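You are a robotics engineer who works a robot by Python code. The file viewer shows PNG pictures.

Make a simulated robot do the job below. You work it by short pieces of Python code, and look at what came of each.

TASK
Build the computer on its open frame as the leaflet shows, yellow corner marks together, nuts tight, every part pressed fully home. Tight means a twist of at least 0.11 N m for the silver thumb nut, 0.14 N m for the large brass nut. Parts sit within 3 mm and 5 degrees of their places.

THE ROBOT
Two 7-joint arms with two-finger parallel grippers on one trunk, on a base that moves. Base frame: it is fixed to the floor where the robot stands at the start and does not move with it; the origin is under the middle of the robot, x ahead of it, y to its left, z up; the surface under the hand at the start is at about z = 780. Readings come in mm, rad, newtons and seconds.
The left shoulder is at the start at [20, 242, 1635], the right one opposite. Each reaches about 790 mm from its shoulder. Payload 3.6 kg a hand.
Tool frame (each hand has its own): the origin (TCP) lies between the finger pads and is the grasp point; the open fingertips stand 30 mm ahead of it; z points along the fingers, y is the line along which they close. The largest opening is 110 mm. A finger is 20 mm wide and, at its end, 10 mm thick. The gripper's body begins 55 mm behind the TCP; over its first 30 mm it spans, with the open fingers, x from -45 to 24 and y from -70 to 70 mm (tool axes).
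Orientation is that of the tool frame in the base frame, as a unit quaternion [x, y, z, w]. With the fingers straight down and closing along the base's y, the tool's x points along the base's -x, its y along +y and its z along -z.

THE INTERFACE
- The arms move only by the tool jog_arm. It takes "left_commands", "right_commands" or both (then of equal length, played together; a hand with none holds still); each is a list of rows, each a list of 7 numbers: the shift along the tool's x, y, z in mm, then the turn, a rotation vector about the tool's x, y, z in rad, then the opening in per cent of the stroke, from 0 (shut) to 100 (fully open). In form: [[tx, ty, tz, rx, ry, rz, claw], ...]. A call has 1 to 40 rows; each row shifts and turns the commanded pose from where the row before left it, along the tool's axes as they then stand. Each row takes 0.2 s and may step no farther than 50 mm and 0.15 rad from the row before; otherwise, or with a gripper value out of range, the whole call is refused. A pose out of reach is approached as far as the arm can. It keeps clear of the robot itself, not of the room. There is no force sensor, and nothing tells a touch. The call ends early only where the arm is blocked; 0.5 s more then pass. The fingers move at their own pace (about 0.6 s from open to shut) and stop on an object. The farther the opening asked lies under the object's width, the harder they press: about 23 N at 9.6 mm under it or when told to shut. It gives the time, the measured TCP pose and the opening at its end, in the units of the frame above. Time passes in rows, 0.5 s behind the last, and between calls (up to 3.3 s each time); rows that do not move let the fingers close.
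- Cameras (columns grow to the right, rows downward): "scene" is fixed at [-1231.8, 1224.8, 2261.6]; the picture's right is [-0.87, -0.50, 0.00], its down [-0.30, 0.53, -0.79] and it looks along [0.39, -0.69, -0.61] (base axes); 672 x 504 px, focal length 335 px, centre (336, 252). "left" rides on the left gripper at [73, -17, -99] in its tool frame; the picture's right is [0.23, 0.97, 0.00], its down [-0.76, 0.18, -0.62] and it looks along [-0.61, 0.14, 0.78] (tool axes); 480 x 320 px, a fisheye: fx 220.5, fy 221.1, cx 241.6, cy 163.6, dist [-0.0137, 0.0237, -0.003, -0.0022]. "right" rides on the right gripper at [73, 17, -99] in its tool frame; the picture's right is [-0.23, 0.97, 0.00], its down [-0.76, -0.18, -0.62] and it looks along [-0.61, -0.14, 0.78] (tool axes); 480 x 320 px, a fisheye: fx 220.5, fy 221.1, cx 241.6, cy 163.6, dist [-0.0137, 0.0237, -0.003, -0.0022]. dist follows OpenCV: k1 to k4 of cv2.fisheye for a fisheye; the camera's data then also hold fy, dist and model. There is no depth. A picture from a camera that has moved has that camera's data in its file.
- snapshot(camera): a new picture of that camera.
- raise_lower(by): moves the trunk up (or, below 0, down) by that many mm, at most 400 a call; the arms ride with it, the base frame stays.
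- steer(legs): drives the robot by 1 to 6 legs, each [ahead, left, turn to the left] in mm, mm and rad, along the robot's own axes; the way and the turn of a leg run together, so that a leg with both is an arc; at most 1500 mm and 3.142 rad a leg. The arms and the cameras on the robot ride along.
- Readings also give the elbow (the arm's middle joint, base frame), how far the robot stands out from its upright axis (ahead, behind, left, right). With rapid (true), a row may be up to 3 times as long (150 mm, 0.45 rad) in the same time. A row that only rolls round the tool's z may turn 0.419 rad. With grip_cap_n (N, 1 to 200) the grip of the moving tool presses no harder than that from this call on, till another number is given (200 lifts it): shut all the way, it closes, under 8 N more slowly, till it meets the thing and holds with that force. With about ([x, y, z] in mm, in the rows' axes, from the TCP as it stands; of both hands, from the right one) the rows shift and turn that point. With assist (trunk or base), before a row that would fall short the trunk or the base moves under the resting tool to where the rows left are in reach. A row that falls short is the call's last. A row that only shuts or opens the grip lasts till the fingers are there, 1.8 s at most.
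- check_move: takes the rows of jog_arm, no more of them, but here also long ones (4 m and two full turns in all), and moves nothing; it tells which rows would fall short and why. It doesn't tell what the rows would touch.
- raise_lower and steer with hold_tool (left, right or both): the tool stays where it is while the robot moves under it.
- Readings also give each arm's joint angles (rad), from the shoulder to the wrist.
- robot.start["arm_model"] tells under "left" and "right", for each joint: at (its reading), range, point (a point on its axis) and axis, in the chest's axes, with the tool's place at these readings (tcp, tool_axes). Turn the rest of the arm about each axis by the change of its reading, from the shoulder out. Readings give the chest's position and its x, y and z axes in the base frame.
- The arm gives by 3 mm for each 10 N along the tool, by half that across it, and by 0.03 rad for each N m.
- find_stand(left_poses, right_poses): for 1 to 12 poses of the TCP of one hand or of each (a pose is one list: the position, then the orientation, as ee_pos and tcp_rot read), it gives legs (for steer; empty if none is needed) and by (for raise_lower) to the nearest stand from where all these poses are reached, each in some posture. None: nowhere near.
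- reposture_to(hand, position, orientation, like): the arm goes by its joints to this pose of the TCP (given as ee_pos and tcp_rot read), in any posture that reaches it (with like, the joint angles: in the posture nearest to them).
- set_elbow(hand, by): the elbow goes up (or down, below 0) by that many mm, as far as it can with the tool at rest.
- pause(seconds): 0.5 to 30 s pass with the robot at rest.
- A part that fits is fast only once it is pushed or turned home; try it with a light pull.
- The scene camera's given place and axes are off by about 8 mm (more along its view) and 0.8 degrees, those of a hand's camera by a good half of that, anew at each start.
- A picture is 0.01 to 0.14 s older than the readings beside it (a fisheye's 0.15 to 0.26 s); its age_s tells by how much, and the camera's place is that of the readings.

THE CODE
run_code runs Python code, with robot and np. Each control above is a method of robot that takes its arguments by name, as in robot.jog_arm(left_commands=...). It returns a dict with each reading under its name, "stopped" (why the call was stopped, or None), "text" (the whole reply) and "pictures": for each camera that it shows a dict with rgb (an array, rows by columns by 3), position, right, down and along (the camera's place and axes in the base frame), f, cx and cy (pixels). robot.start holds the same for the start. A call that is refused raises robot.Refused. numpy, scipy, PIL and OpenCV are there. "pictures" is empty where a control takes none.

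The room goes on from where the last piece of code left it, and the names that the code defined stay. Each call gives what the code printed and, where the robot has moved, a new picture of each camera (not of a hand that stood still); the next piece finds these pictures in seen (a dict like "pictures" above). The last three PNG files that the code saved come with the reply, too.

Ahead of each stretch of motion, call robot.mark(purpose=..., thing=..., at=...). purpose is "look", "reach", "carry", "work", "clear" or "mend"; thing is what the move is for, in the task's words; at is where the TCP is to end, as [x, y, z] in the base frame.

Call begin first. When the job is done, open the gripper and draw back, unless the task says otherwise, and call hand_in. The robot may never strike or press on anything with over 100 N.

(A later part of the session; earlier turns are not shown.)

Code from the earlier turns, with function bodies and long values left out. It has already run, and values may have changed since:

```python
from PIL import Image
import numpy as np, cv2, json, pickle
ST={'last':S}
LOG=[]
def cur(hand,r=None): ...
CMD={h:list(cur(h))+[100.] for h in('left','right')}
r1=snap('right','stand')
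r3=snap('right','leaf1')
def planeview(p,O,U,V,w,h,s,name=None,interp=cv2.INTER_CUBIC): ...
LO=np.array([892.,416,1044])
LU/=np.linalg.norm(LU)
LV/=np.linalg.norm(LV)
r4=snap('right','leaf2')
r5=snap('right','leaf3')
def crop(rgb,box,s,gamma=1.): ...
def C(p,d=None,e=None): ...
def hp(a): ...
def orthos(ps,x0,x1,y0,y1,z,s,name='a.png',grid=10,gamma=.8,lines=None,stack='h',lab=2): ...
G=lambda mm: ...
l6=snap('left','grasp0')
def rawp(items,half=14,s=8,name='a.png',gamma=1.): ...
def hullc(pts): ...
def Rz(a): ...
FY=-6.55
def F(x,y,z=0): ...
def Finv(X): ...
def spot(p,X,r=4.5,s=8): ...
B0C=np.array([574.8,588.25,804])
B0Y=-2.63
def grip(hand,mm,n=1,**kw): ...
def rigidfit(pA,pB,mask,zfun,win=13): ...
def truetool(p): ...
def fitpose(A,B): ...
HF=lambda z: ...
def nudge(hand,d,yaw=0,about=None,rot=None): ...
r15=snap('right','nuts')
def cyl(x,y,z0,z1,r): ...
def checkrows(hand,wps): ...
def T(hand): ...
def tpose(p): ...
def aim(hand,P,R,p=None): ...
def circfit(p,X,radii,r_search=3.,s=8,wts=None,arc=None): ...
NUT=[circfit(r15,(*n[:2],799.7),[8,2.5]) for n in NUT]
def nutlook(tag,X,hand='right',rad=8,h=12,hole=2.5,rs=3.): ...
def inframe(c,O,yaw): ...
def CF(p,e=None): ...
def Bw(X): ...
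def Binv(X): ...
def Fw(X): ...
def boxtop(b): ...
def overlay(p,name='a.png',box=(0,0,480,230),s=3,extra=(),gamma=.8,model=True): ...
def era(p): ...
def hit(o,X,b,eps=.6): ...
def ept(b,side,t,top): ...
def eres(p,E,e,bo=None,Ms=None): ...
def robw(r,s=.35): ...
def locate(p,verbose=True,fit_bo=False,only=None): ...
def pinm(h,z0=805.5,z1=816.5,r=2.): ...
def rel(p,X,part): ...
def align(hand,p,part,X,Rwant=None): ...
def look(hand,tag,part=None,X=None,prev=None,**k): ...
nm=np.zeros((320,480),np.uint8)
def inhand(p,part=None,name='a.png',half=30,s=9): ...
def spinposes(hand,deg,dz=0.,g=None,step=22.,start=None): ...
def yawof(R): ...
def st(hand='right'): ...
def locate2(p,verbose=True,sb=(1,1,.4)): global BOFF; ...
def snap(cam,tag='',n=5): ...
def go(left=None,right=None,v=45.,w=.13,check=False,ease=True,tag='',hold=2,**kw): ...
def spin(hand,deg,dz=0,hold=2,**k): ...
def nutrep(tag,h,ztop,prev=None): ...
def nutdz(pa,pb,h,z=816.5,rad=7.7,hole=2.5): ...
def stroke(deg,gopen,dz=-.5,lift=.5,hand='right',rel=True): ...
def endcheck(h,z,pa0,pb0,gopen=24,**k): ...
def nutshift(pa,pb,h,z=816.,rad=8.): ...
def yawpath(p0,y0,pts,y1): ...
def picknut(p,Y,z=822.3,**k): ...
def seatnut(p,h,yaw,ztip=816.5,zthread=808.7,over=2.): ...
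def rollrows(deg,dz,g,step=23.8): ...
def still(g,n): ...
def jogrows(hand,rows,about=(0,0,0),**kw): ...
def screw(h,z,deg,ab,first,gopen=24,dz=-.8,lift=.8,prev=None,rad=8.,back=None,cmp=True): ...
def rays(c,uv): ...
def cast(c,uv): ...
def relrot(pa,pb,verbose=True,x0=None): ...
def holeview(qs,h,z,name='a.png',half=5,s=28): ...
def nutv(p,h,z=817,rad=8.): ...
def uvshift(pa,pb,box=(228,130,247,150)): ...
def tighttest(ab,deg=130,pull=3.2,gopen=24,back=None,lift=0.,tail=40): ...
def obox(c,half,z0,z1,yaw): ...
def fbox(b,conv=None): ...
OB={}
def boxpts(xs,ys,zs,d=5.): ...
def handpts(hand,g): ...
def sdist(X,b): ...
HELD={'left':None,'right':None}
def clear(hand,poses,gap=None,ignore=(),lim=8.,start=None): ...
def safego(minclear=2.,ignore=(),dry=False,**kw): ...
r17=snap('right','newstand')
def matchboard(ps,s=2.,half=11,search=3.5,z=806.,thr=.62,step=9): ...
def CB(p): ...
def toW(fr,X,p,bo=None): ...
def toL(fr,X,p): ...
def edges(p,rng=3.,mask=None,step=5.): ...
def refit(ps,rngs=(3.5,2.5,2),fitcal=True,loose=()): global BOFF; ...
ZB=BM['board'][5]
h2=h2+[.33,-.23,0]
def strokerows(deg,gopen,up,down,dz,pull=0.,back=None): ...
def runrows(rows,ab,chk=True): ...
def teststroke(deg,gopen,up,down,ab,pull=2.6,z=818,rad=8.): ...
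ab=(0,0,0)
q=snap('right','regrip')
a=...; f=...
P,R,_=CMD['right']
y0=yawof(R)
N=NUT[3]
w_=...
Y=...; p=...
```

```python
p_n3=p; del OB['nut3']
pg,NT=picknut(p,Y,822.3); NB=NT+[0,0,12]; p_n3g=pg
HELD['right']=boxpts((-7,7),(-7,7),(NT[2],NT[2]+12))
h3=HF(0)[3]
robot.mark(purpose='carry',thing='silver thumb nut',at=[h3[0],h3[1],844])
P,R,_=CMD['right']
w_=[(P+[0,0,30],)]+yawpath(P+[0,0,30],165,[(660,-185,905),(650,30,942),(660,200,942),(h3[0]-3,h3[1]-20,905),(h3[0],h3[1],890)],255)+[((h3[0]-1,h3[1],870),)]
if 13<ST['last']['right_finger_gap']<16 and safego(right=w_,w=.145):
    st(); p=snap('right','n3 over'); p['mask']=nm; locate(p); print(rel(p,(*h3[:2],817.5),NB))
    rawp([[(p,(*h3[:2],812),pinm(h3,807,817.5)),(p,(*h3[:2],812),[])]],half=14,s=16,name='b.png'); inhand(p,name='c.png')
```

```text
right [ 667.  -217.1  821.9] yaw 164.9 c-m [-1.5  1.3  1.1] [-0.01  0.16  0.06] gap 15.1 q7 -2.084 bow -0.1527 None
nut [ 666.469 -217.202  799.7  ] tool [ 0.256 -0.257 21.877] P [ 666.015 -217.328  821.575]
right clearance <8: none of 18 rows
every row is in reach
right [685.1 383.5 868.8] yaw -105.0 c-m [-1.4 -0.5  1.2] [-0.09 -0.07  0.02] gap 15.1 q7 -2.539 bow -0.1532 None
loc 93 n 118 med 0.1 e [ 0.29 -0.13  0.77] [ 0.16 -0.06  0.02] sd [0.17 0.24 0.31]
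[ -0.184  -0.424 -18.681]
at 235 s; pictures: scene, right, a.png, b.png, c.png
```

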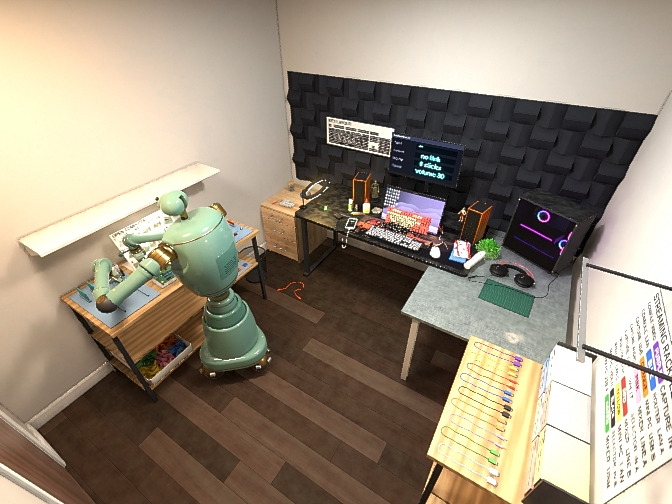

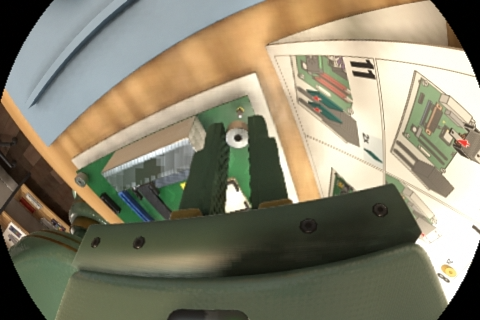

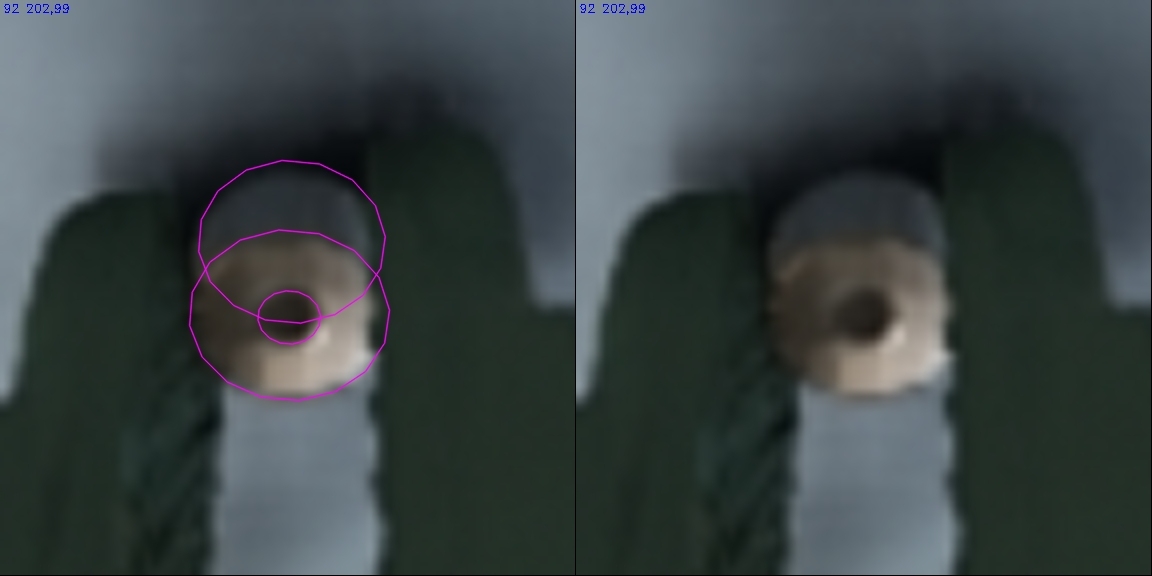

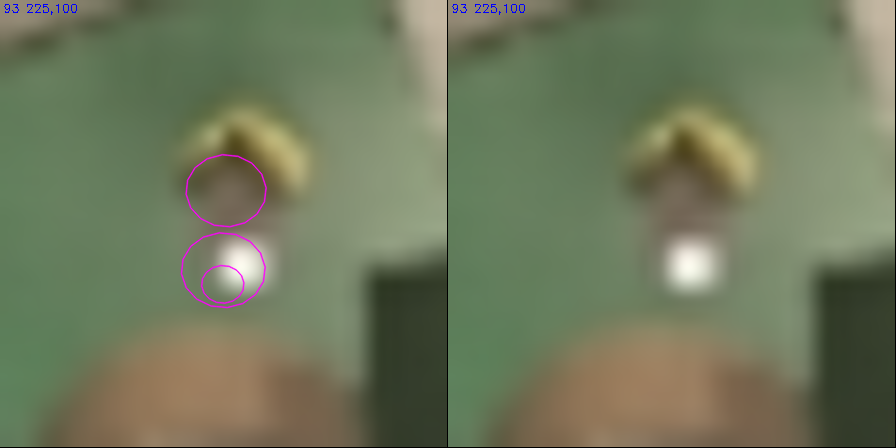

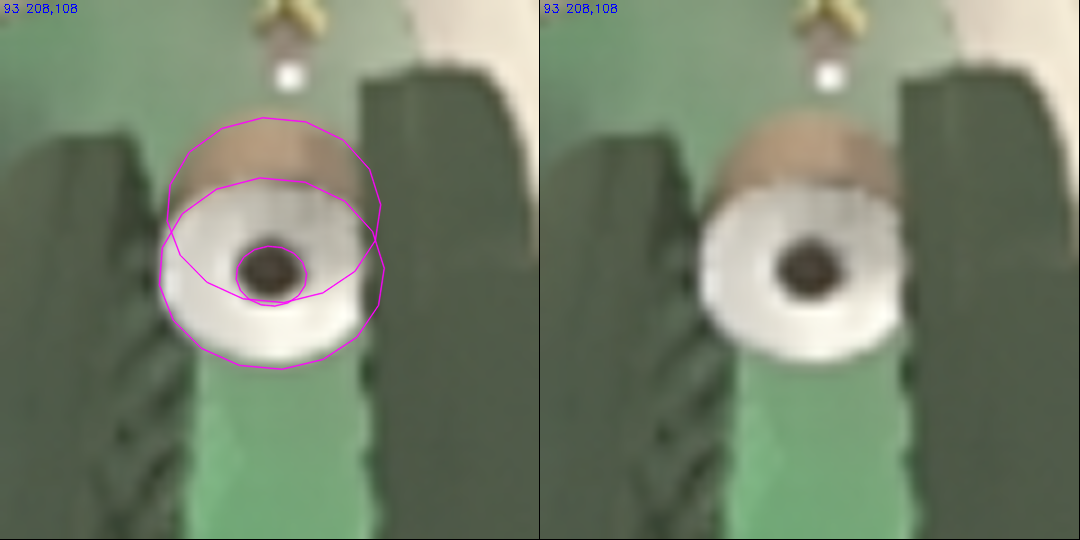

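```python
h3=h3+[.6,.25,0]; NT=NT+[.3,0,0]; NB=NT+[0,0,12]
p=seatnut(p,h3,270,ztip=817.5,zthread=808.5,over=2.2); HELD['right']=None
clear('right',spinposes('right',328,0,G(21)),lim=6)
```

```text
right [685.2 382.4 852. ] yaw -90.2 c-m [-1.1  0.3  0.8] [-0.02 -0.32  0.13] gap 15.1 q7 -2.852 bow -0.1532 None
loc 94 n 132 med 0.13 e [ 0.33 -0.14  0.16] [ 0.18 -0.11 -0.  ] sd [0.16 0.22 0.27]
target - part [-0.16  1.2  -0.99] P [685.8 381.6 852.4] tilt [ 0.08 -0.26  0.  ]
right [685.5 383.4 842.4] yaw -90.2 c-m [-1.5  0.5 -1.8] [ 0.14 -0.16  0.13] gap 14.4 q7 -2.885 bow -0.1531 None
loc 95 n 116 med 0.15 e [0.5  0.18 0.06] [0.21 0.02 0.01] sd [0.16 0.23 0.26]
target - part [-0.01  0.64 -0.05] P [685.6 382.2 842.4] tilt [ 0.12 -0.13  0.  ]
extra push 2.594907965489597
right clearance <6: {('finger', 'board'): (3.7, 15), ('finger', 'io'): (1.1, 9)} of 16 rows
at 238 s; pictures: scene, right, a.png
```

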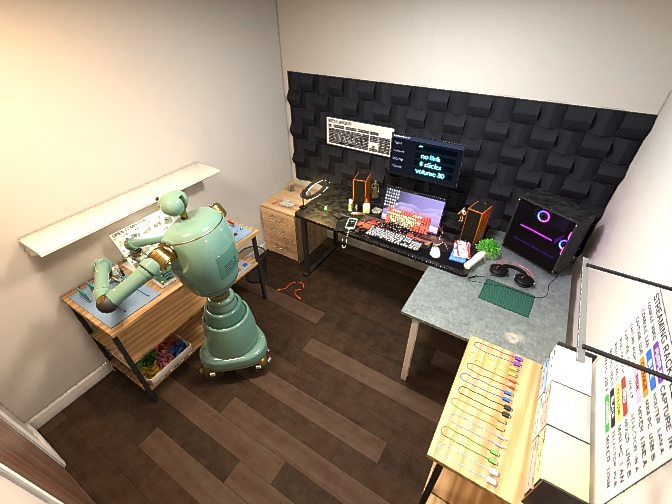

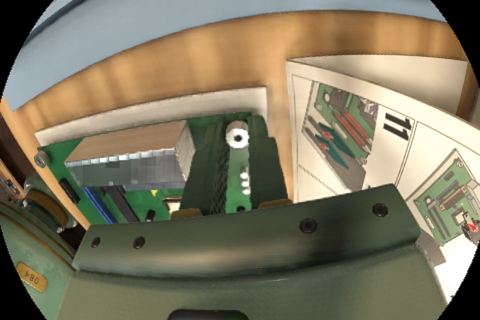

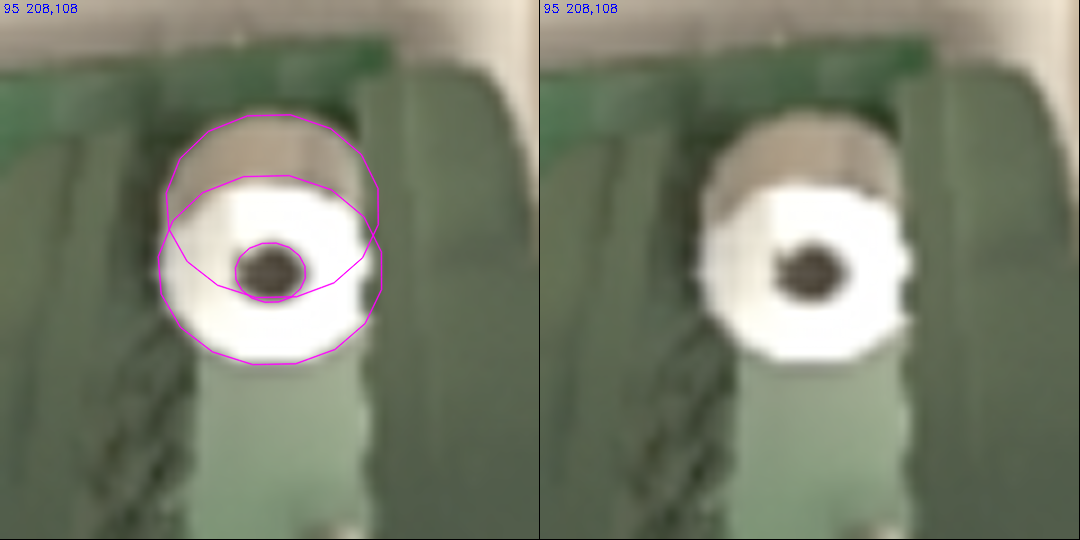

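```python
robot.mark(purpose='work',thing='silver thumb nut',at=[h3[0],h3[1],840])
ab=(.3,-.1,0)
runrows(rollrows(330,0,0),ab); st()
for k,(u,d) in enumerate(((.8,0),(.5,0),(.4,0))):
    a,f=strokerows(330,20.5,u,d,-.5); runrows(a+f,ab); st()
t0_,t1_=teststroke(330,20.5,0,0,ab,pull=3)
```

```text
right [685.5 383.4 840.8] yaw -60.0 c-m [-1.4  0.6 -0.2] [-0.08 -0.06 -0.03] gap 14.4 q7 2.78 bow -0.1524 None
right [684.1 383.7 839.3] yaw -60.3 c-m [0.  0.3 1.6] [-0.1  -0.31  0.23] gap 14.2 q7 2.787 bow -0.1521 None
right [686.5 383.4 839.7] yaw -60.2 c-m [-2.4  0.6  1.2] [ 0.22 -0.23  0.13] gap 14.5 q7 2.806 bow -0.1532 None
right [686.8 382.9 840.1] yaw -60.2 c-m [-2.7  1.1  0.7] [ 0.27 -0.13  0.13] gap 14.5 q7 2.817 bow -0.1536 None
right [684.7 382.4 844.3] yaw -60.4 c-m [-0.6  1.6 -0.5] [ 0.27 -0.13  0.39] gap 14.2 q7 2.836 bow -0.1534 None
hand rose (reading) 1.8; nut moved in picture [-0.513 -3.2  ] gap 14.2 14.2
at 273 s; pictures: scene, right, a.png
```

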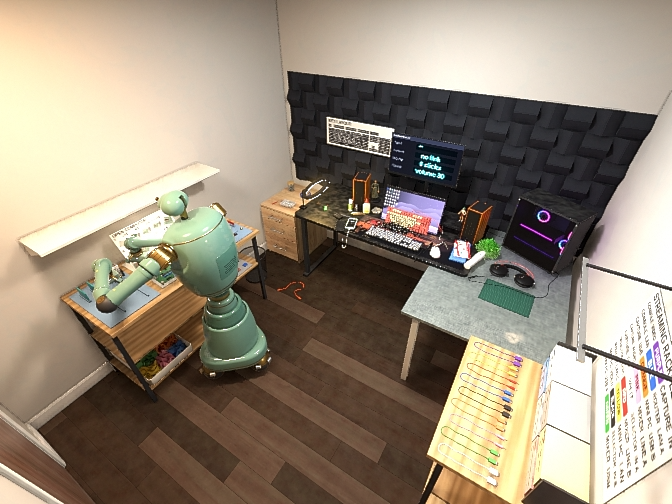

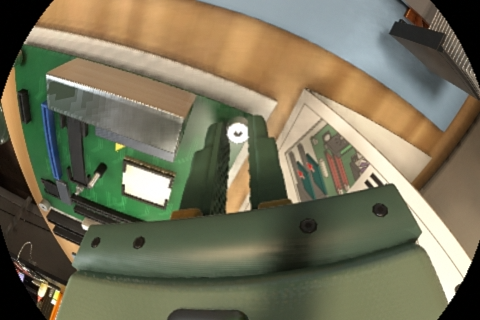

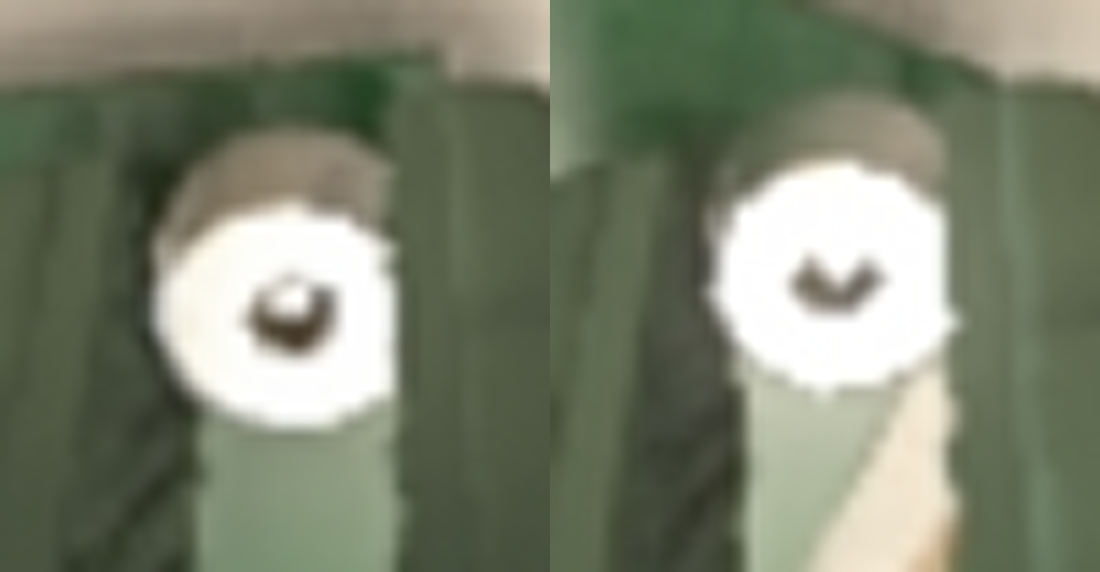

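```python
OB['fixnut3']=obox(HF(0)[3],(7,7),805,818,FY)
orthos([p_n3,p_n3g,r15],680,760,-275,-165,792,4.3,'a.png',grid=5,lab=4,gamma=.6)
Image.fromarray(np.hstack([crop(p_n3['rgb'],(150,0,350,125),5,.6),crop(LOG[59]['rgb'],(30,0,110,125),5,.6)])).save('b.png')
Image.fromarray(np.hstack([crop(LOG[80]['rgb'],(350,0,470,130),6,.55),crop(LOG[58]['rgb'],(250,0,370,130),6,.55)])).save('c.png')
```

```text
at 273 s; pictures: a.png, b.png, c.png
```

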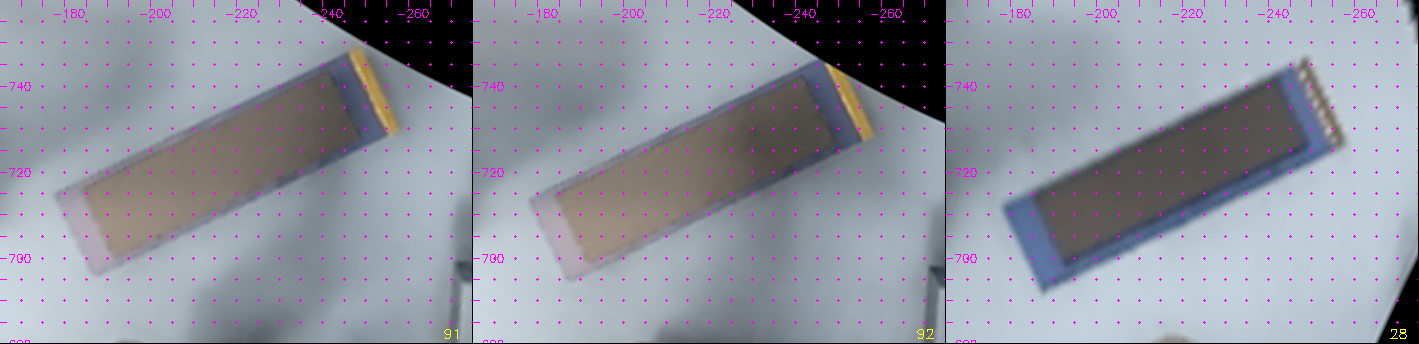

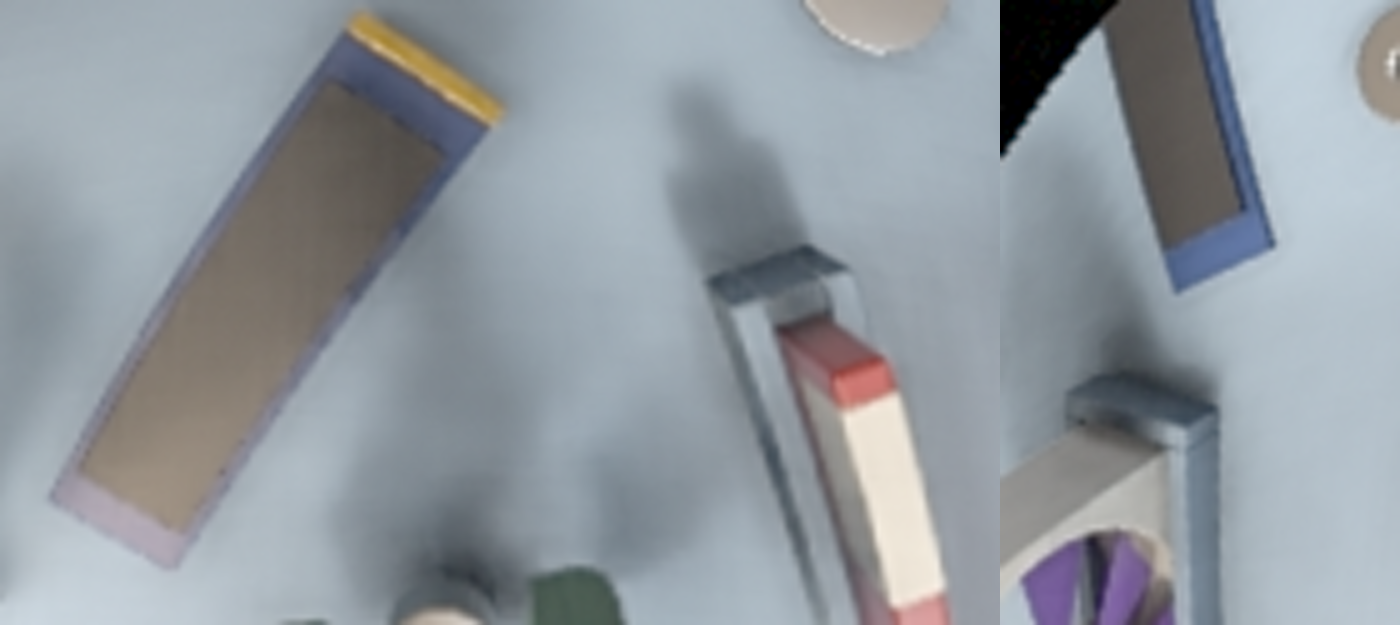

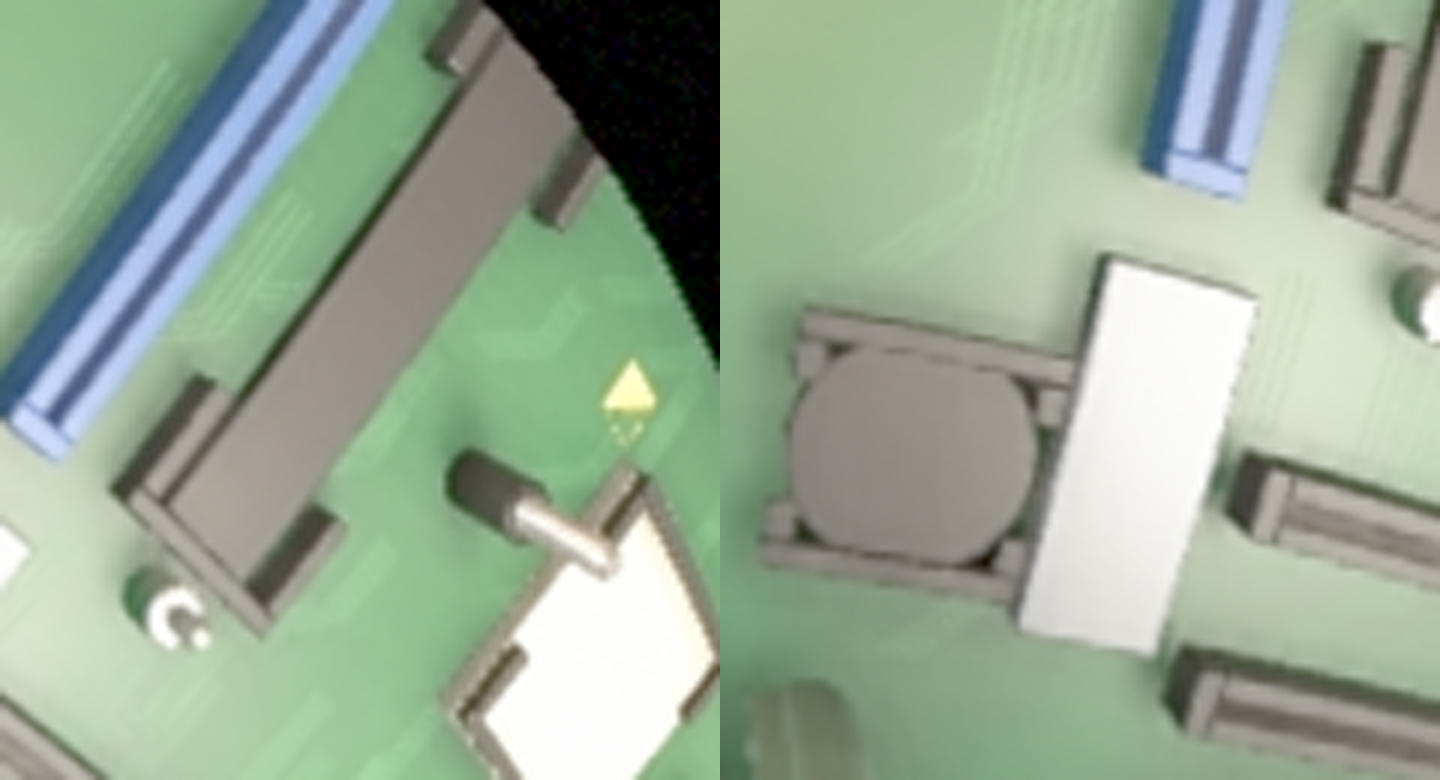

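```python
def leafview(p,u0,v0,w,h,s,sat=1.6):
    I=planeview(C(p),LO+u0*LU+v0*LV,LU,LV,w,h,s).astype(float); g=I.mean(2,keepdims=True); return np.clip(g+(I-g)*sat,0,255).astype(np.uint8)
a=leafview(r4,262,26,85,22,16); b=leafview(r4,358,72,54,42,16); c=leafview(r3,262,62,31,42,16)
Image.fromarray(np.vstack([a,np.hstack([b,c])])).save('a.png')
```

```text
at 273 s; pictures: a.png
```

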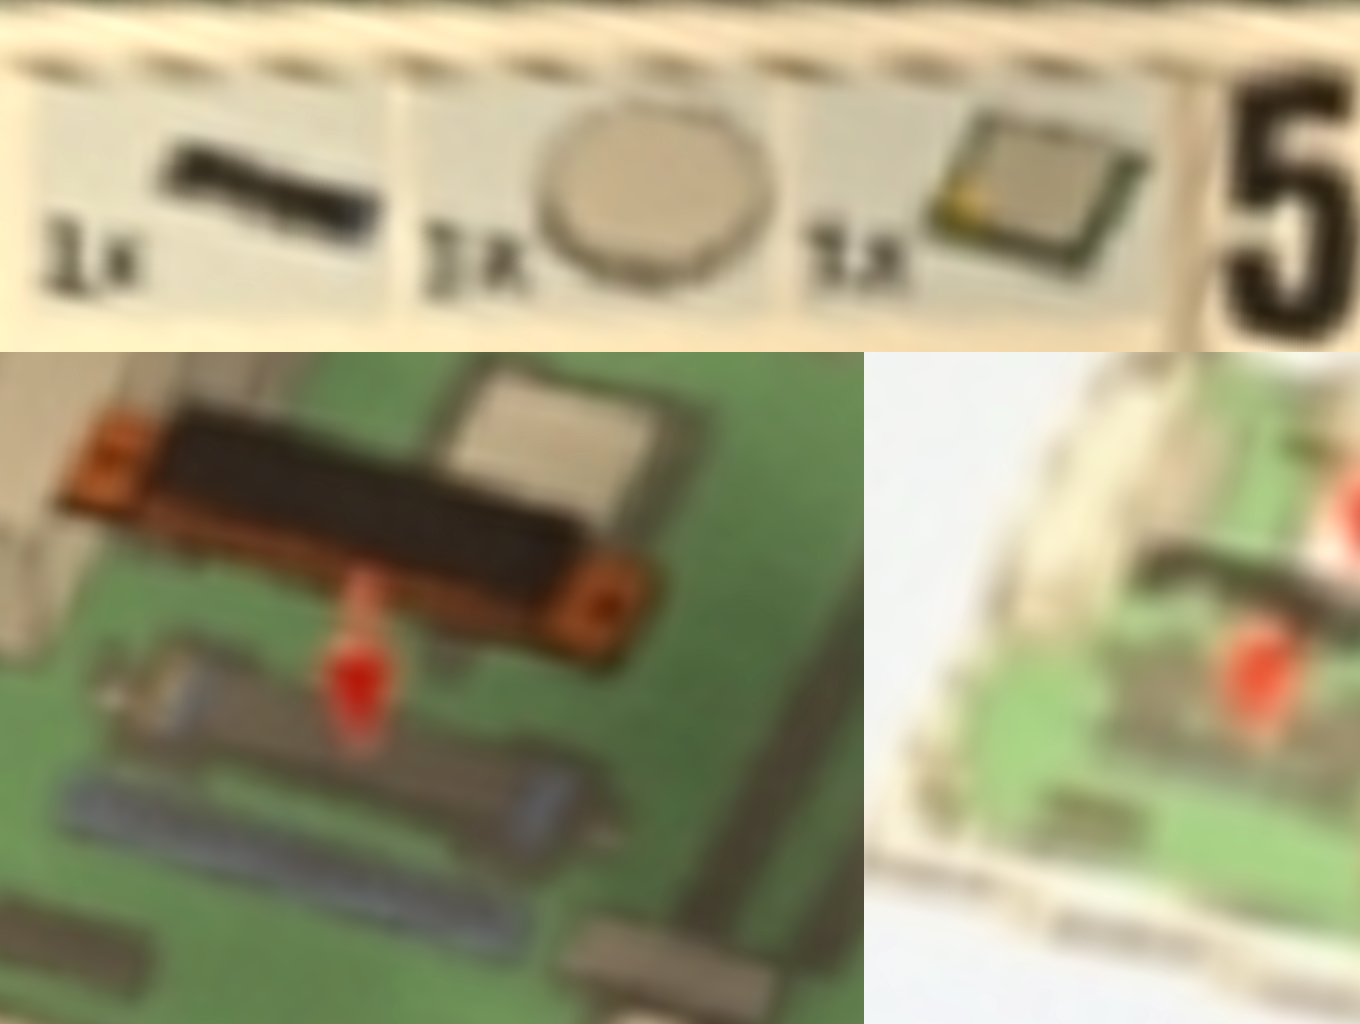

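```python
def sideview(ps,x,y0,y1,z0,z1,s,name='a.png',yaw=-3,grid=10,gamma=.6,yc=None):
    """view of the vertical plane through (x,yc) turned by yaw, seen from the robot: +y left, z up"""
    out=[]; yc=(y0+y1)/2 if yc is None else yc; U=Rz(yaw)@np.array([0,-1.,0])
    for p in ps:
        O=np.array([x,yc,z1])-U*(y1-yc); I=planeview(C(p),O,U,(0,0,-1),y1-y0,z1-z0,s); I=np.ascontiguousarray((255*(I/255.)**gamma).astype(np.uint8))
        for z in np.arange(np.ceil(z0/grid)*grid,z1,grid):
            r=int((z1-z)*s); cv2.putText(I,f'{z:.0f}',(2,r+4),0,.38,(255,0,255),1)
            for y in np.arange(np.ceil(y0/grid)*grid,y1,grid): cv2.drawMarker(I,(int((y1-y)*s),r),(255,0,255),0,3,1)
        for y in np.arange(np.ceil(y0/grid/2)*grid*2,y1,grid*2): cv2.putText(I,f'{y:.0f}',(int((y1-y)*s)-14,12),0,.38,(255,0,255),1)
        cv2.putText(I,str(p['id']),(I.shape[1]-30,I.shape[0]-6),0,.45,(255,255,0),1); I[:,-1]=0; out.append(I)
    im=np.hstack(out)
    if name: Image.fromarray(im).save(name)
    return im
sideview([r15,r17,r1,LOG[0]],716,-170,-55,775,900,3,'a.png')
a=sideview([r4,r3],783,-360,-170,775,900,3.5,None); b=sideview([r15,r17],783,-360,-170,775,900,3.5,None); Image.fromarray(np.vstack([a,b])).save('b.png')
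locate(LOG[97]); print(LOG[97]['tag'])
orthos([CB(LOG[80]),CB(LOG[27]),CB(LOG[15]) if False else dict(inframe(C(l6),B0C-[0,0,ZB],B0Y),id=15),CB(LOG[85])],-52,8,-38,78,812.5,6,None,grid=5,lab=2,gamma=.6,stack='v')
Image.fromarray(np.vstack([orthos([CB(LOG[80]),CB(LOG[27])],-52,8,-38,78,812.5,6,None,grid=5,gamma=.6),orthos([dict(inframe(C(l6),B0C-[0,0,ZB],B0Y),id=15),CB(LOG[85])],-52,8,-38,78,812.5,6,None,grid=5,gamma=.6)])).save('c.png')
```

```text
loc 97 n 254 med 0.16 e [0.91 0.13 1.09] [0.21 0.08 0.18] sd [0.16 0.17 0.2 ]
tt1
at 273 s; pictures: a.png, b.png, c.png
```

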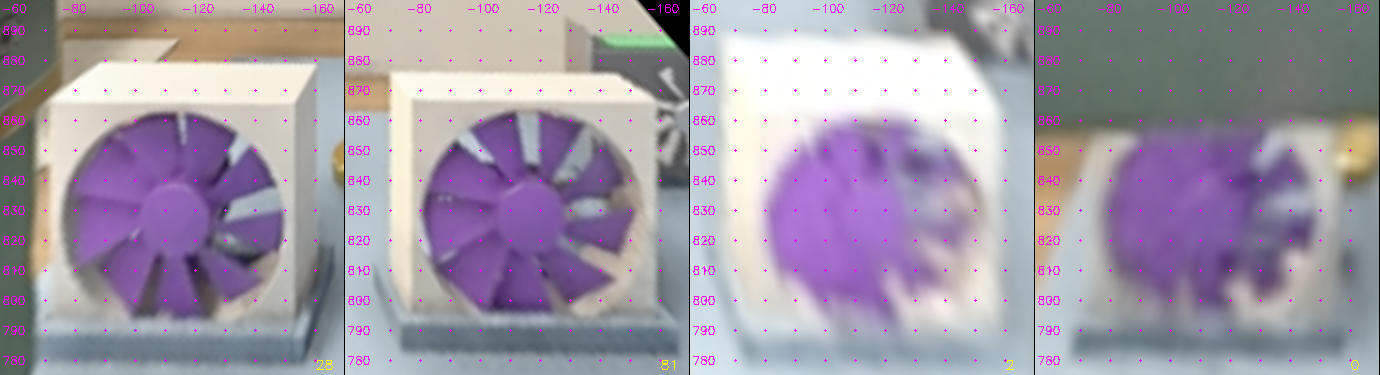

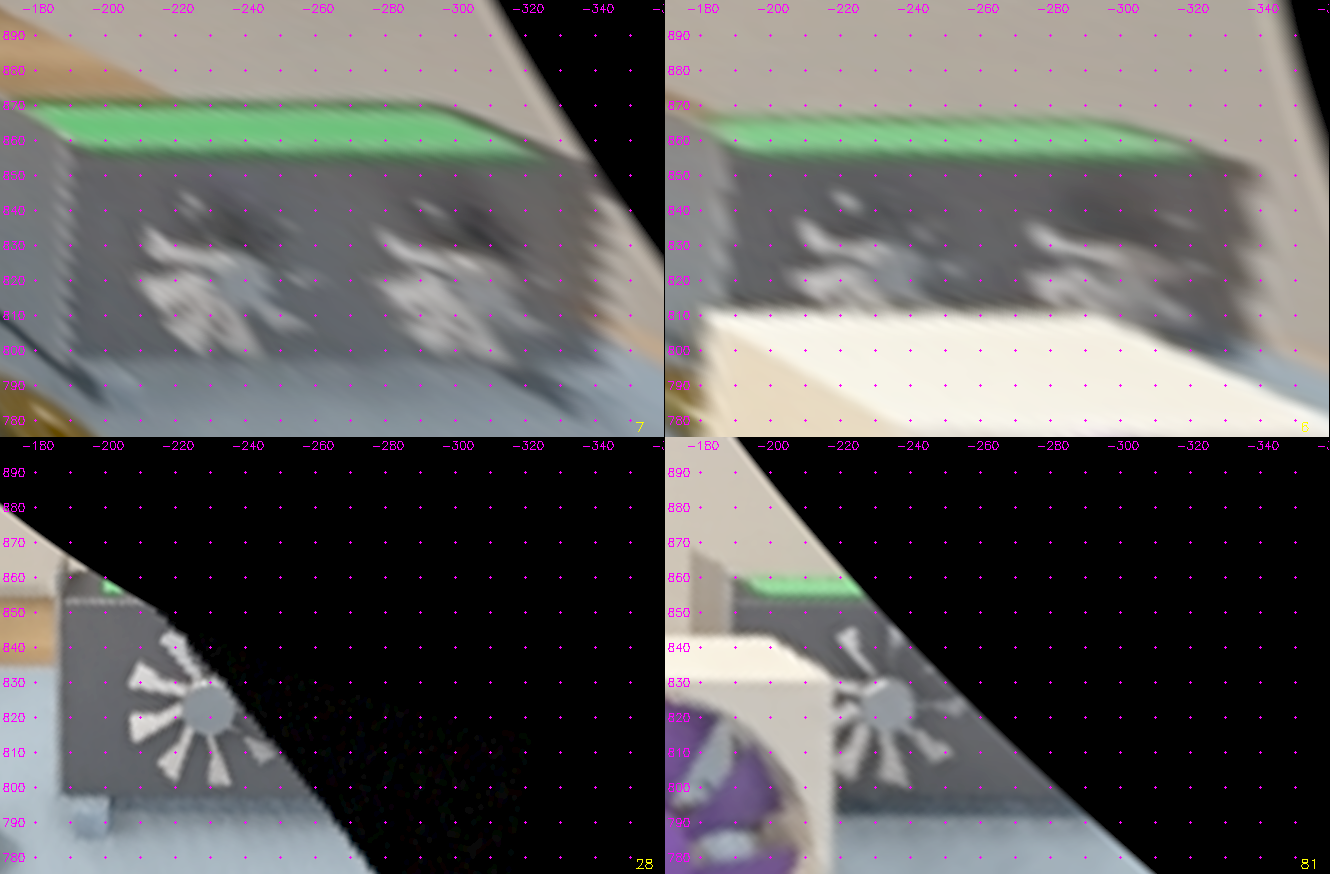

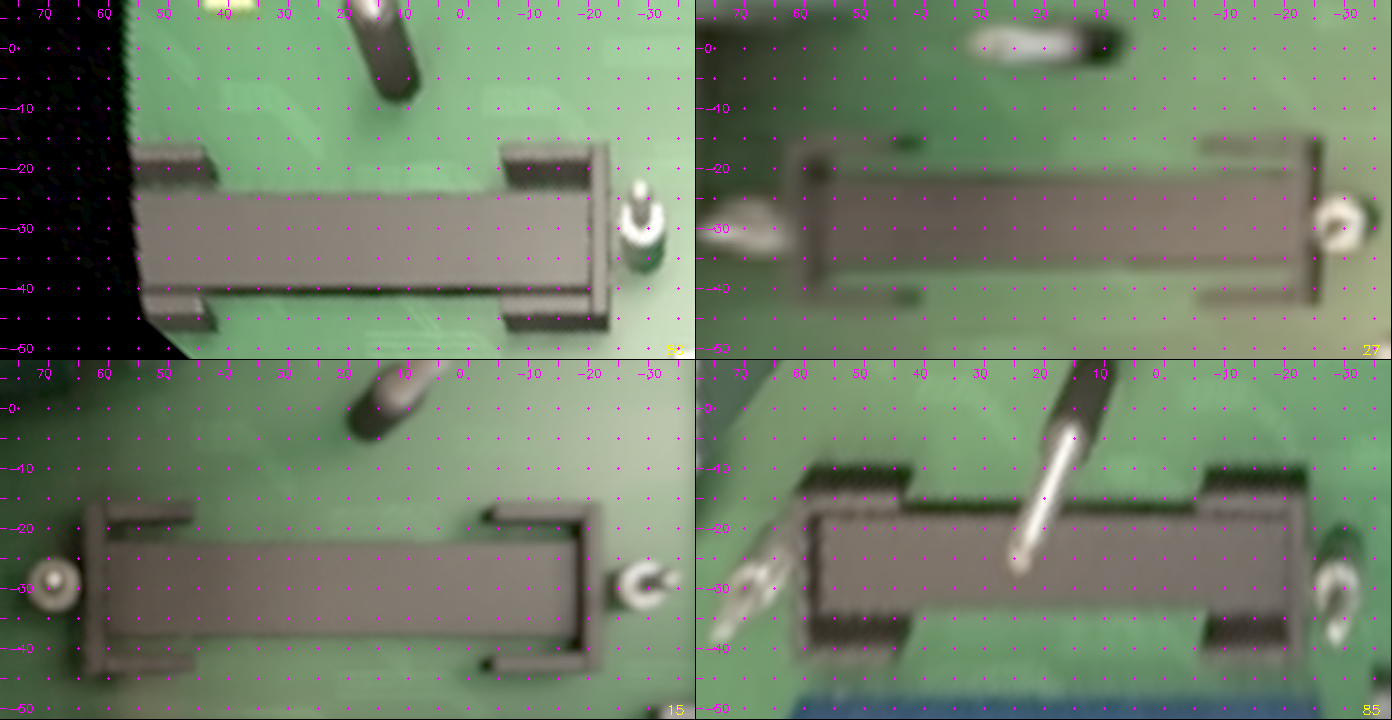

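```python
import inspect
orthos([LOG[91],LOG[83],LOG[81]],660,800,-340,-140,790,3,name='a.png',grid=10)
orthos([CB(LOG[i]) for i in (80,85,93)],-70,10,-45,85,809.5,4,name='b.png',grid=10)
Image.fromarray(np.hstack([leafview(r5,0,0,444,310,2.5)])).save('c.png')
print(LO,LU,LV)
```

```text
[ 892.  416. 1044.] [-0.035 -0.999  0.   ] [-0.508  0.018 -0.861]
at 273 s; pictures: a.png, b.png, c.png
```

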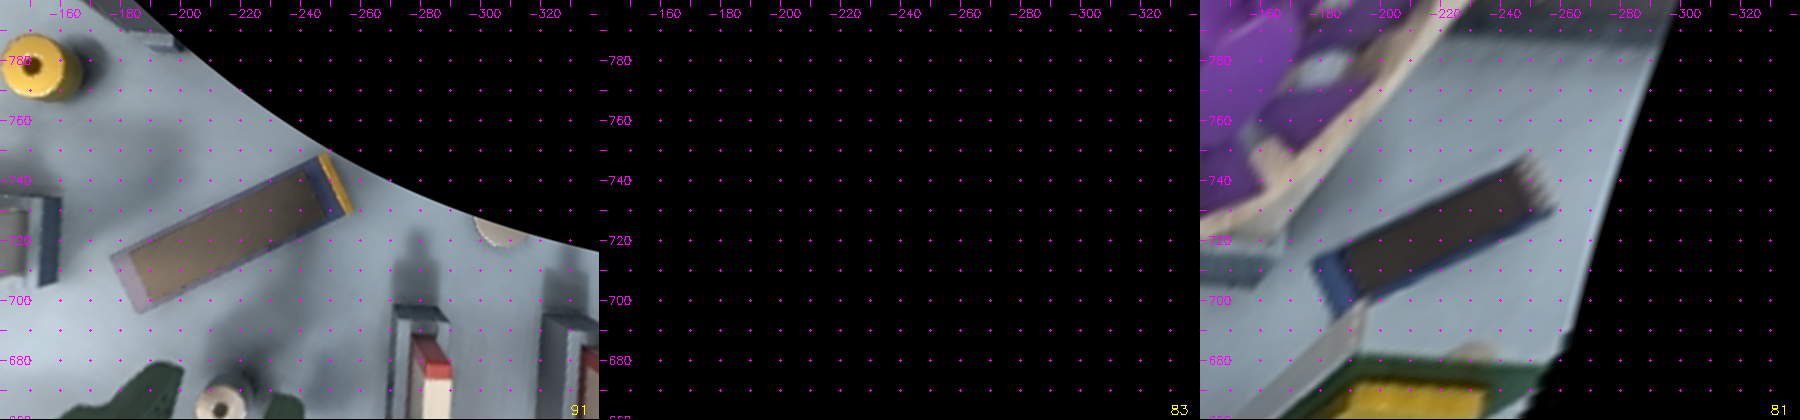

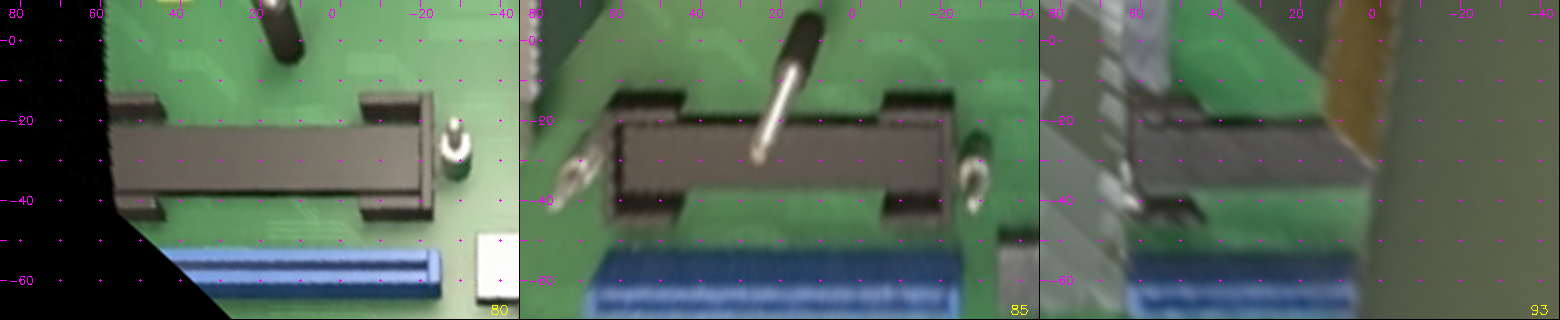

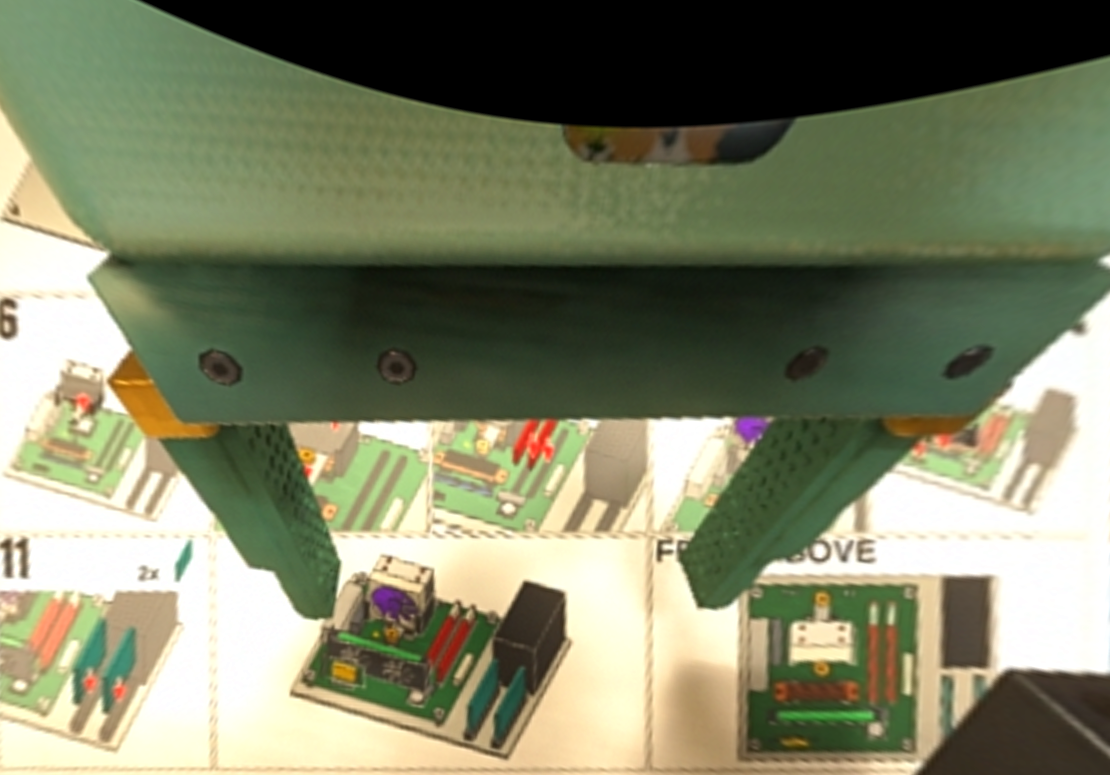

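```python
Image.fromarray(np.vstack([leafview(q,0,0,444,215,4) for q in (r3,r4)])).save('a.png')
Image.fromarray(np.hstack([leafview(q,262,25,182,100,6) for q in (r3,)])).save('b.png')
Image.fromarray(np.hstack([leafview(q,262,25,182,100,6) for q in (r4,)])).save('c.png')
```

```text
at 273 s; pictures: a.png, b.png, c.png
```

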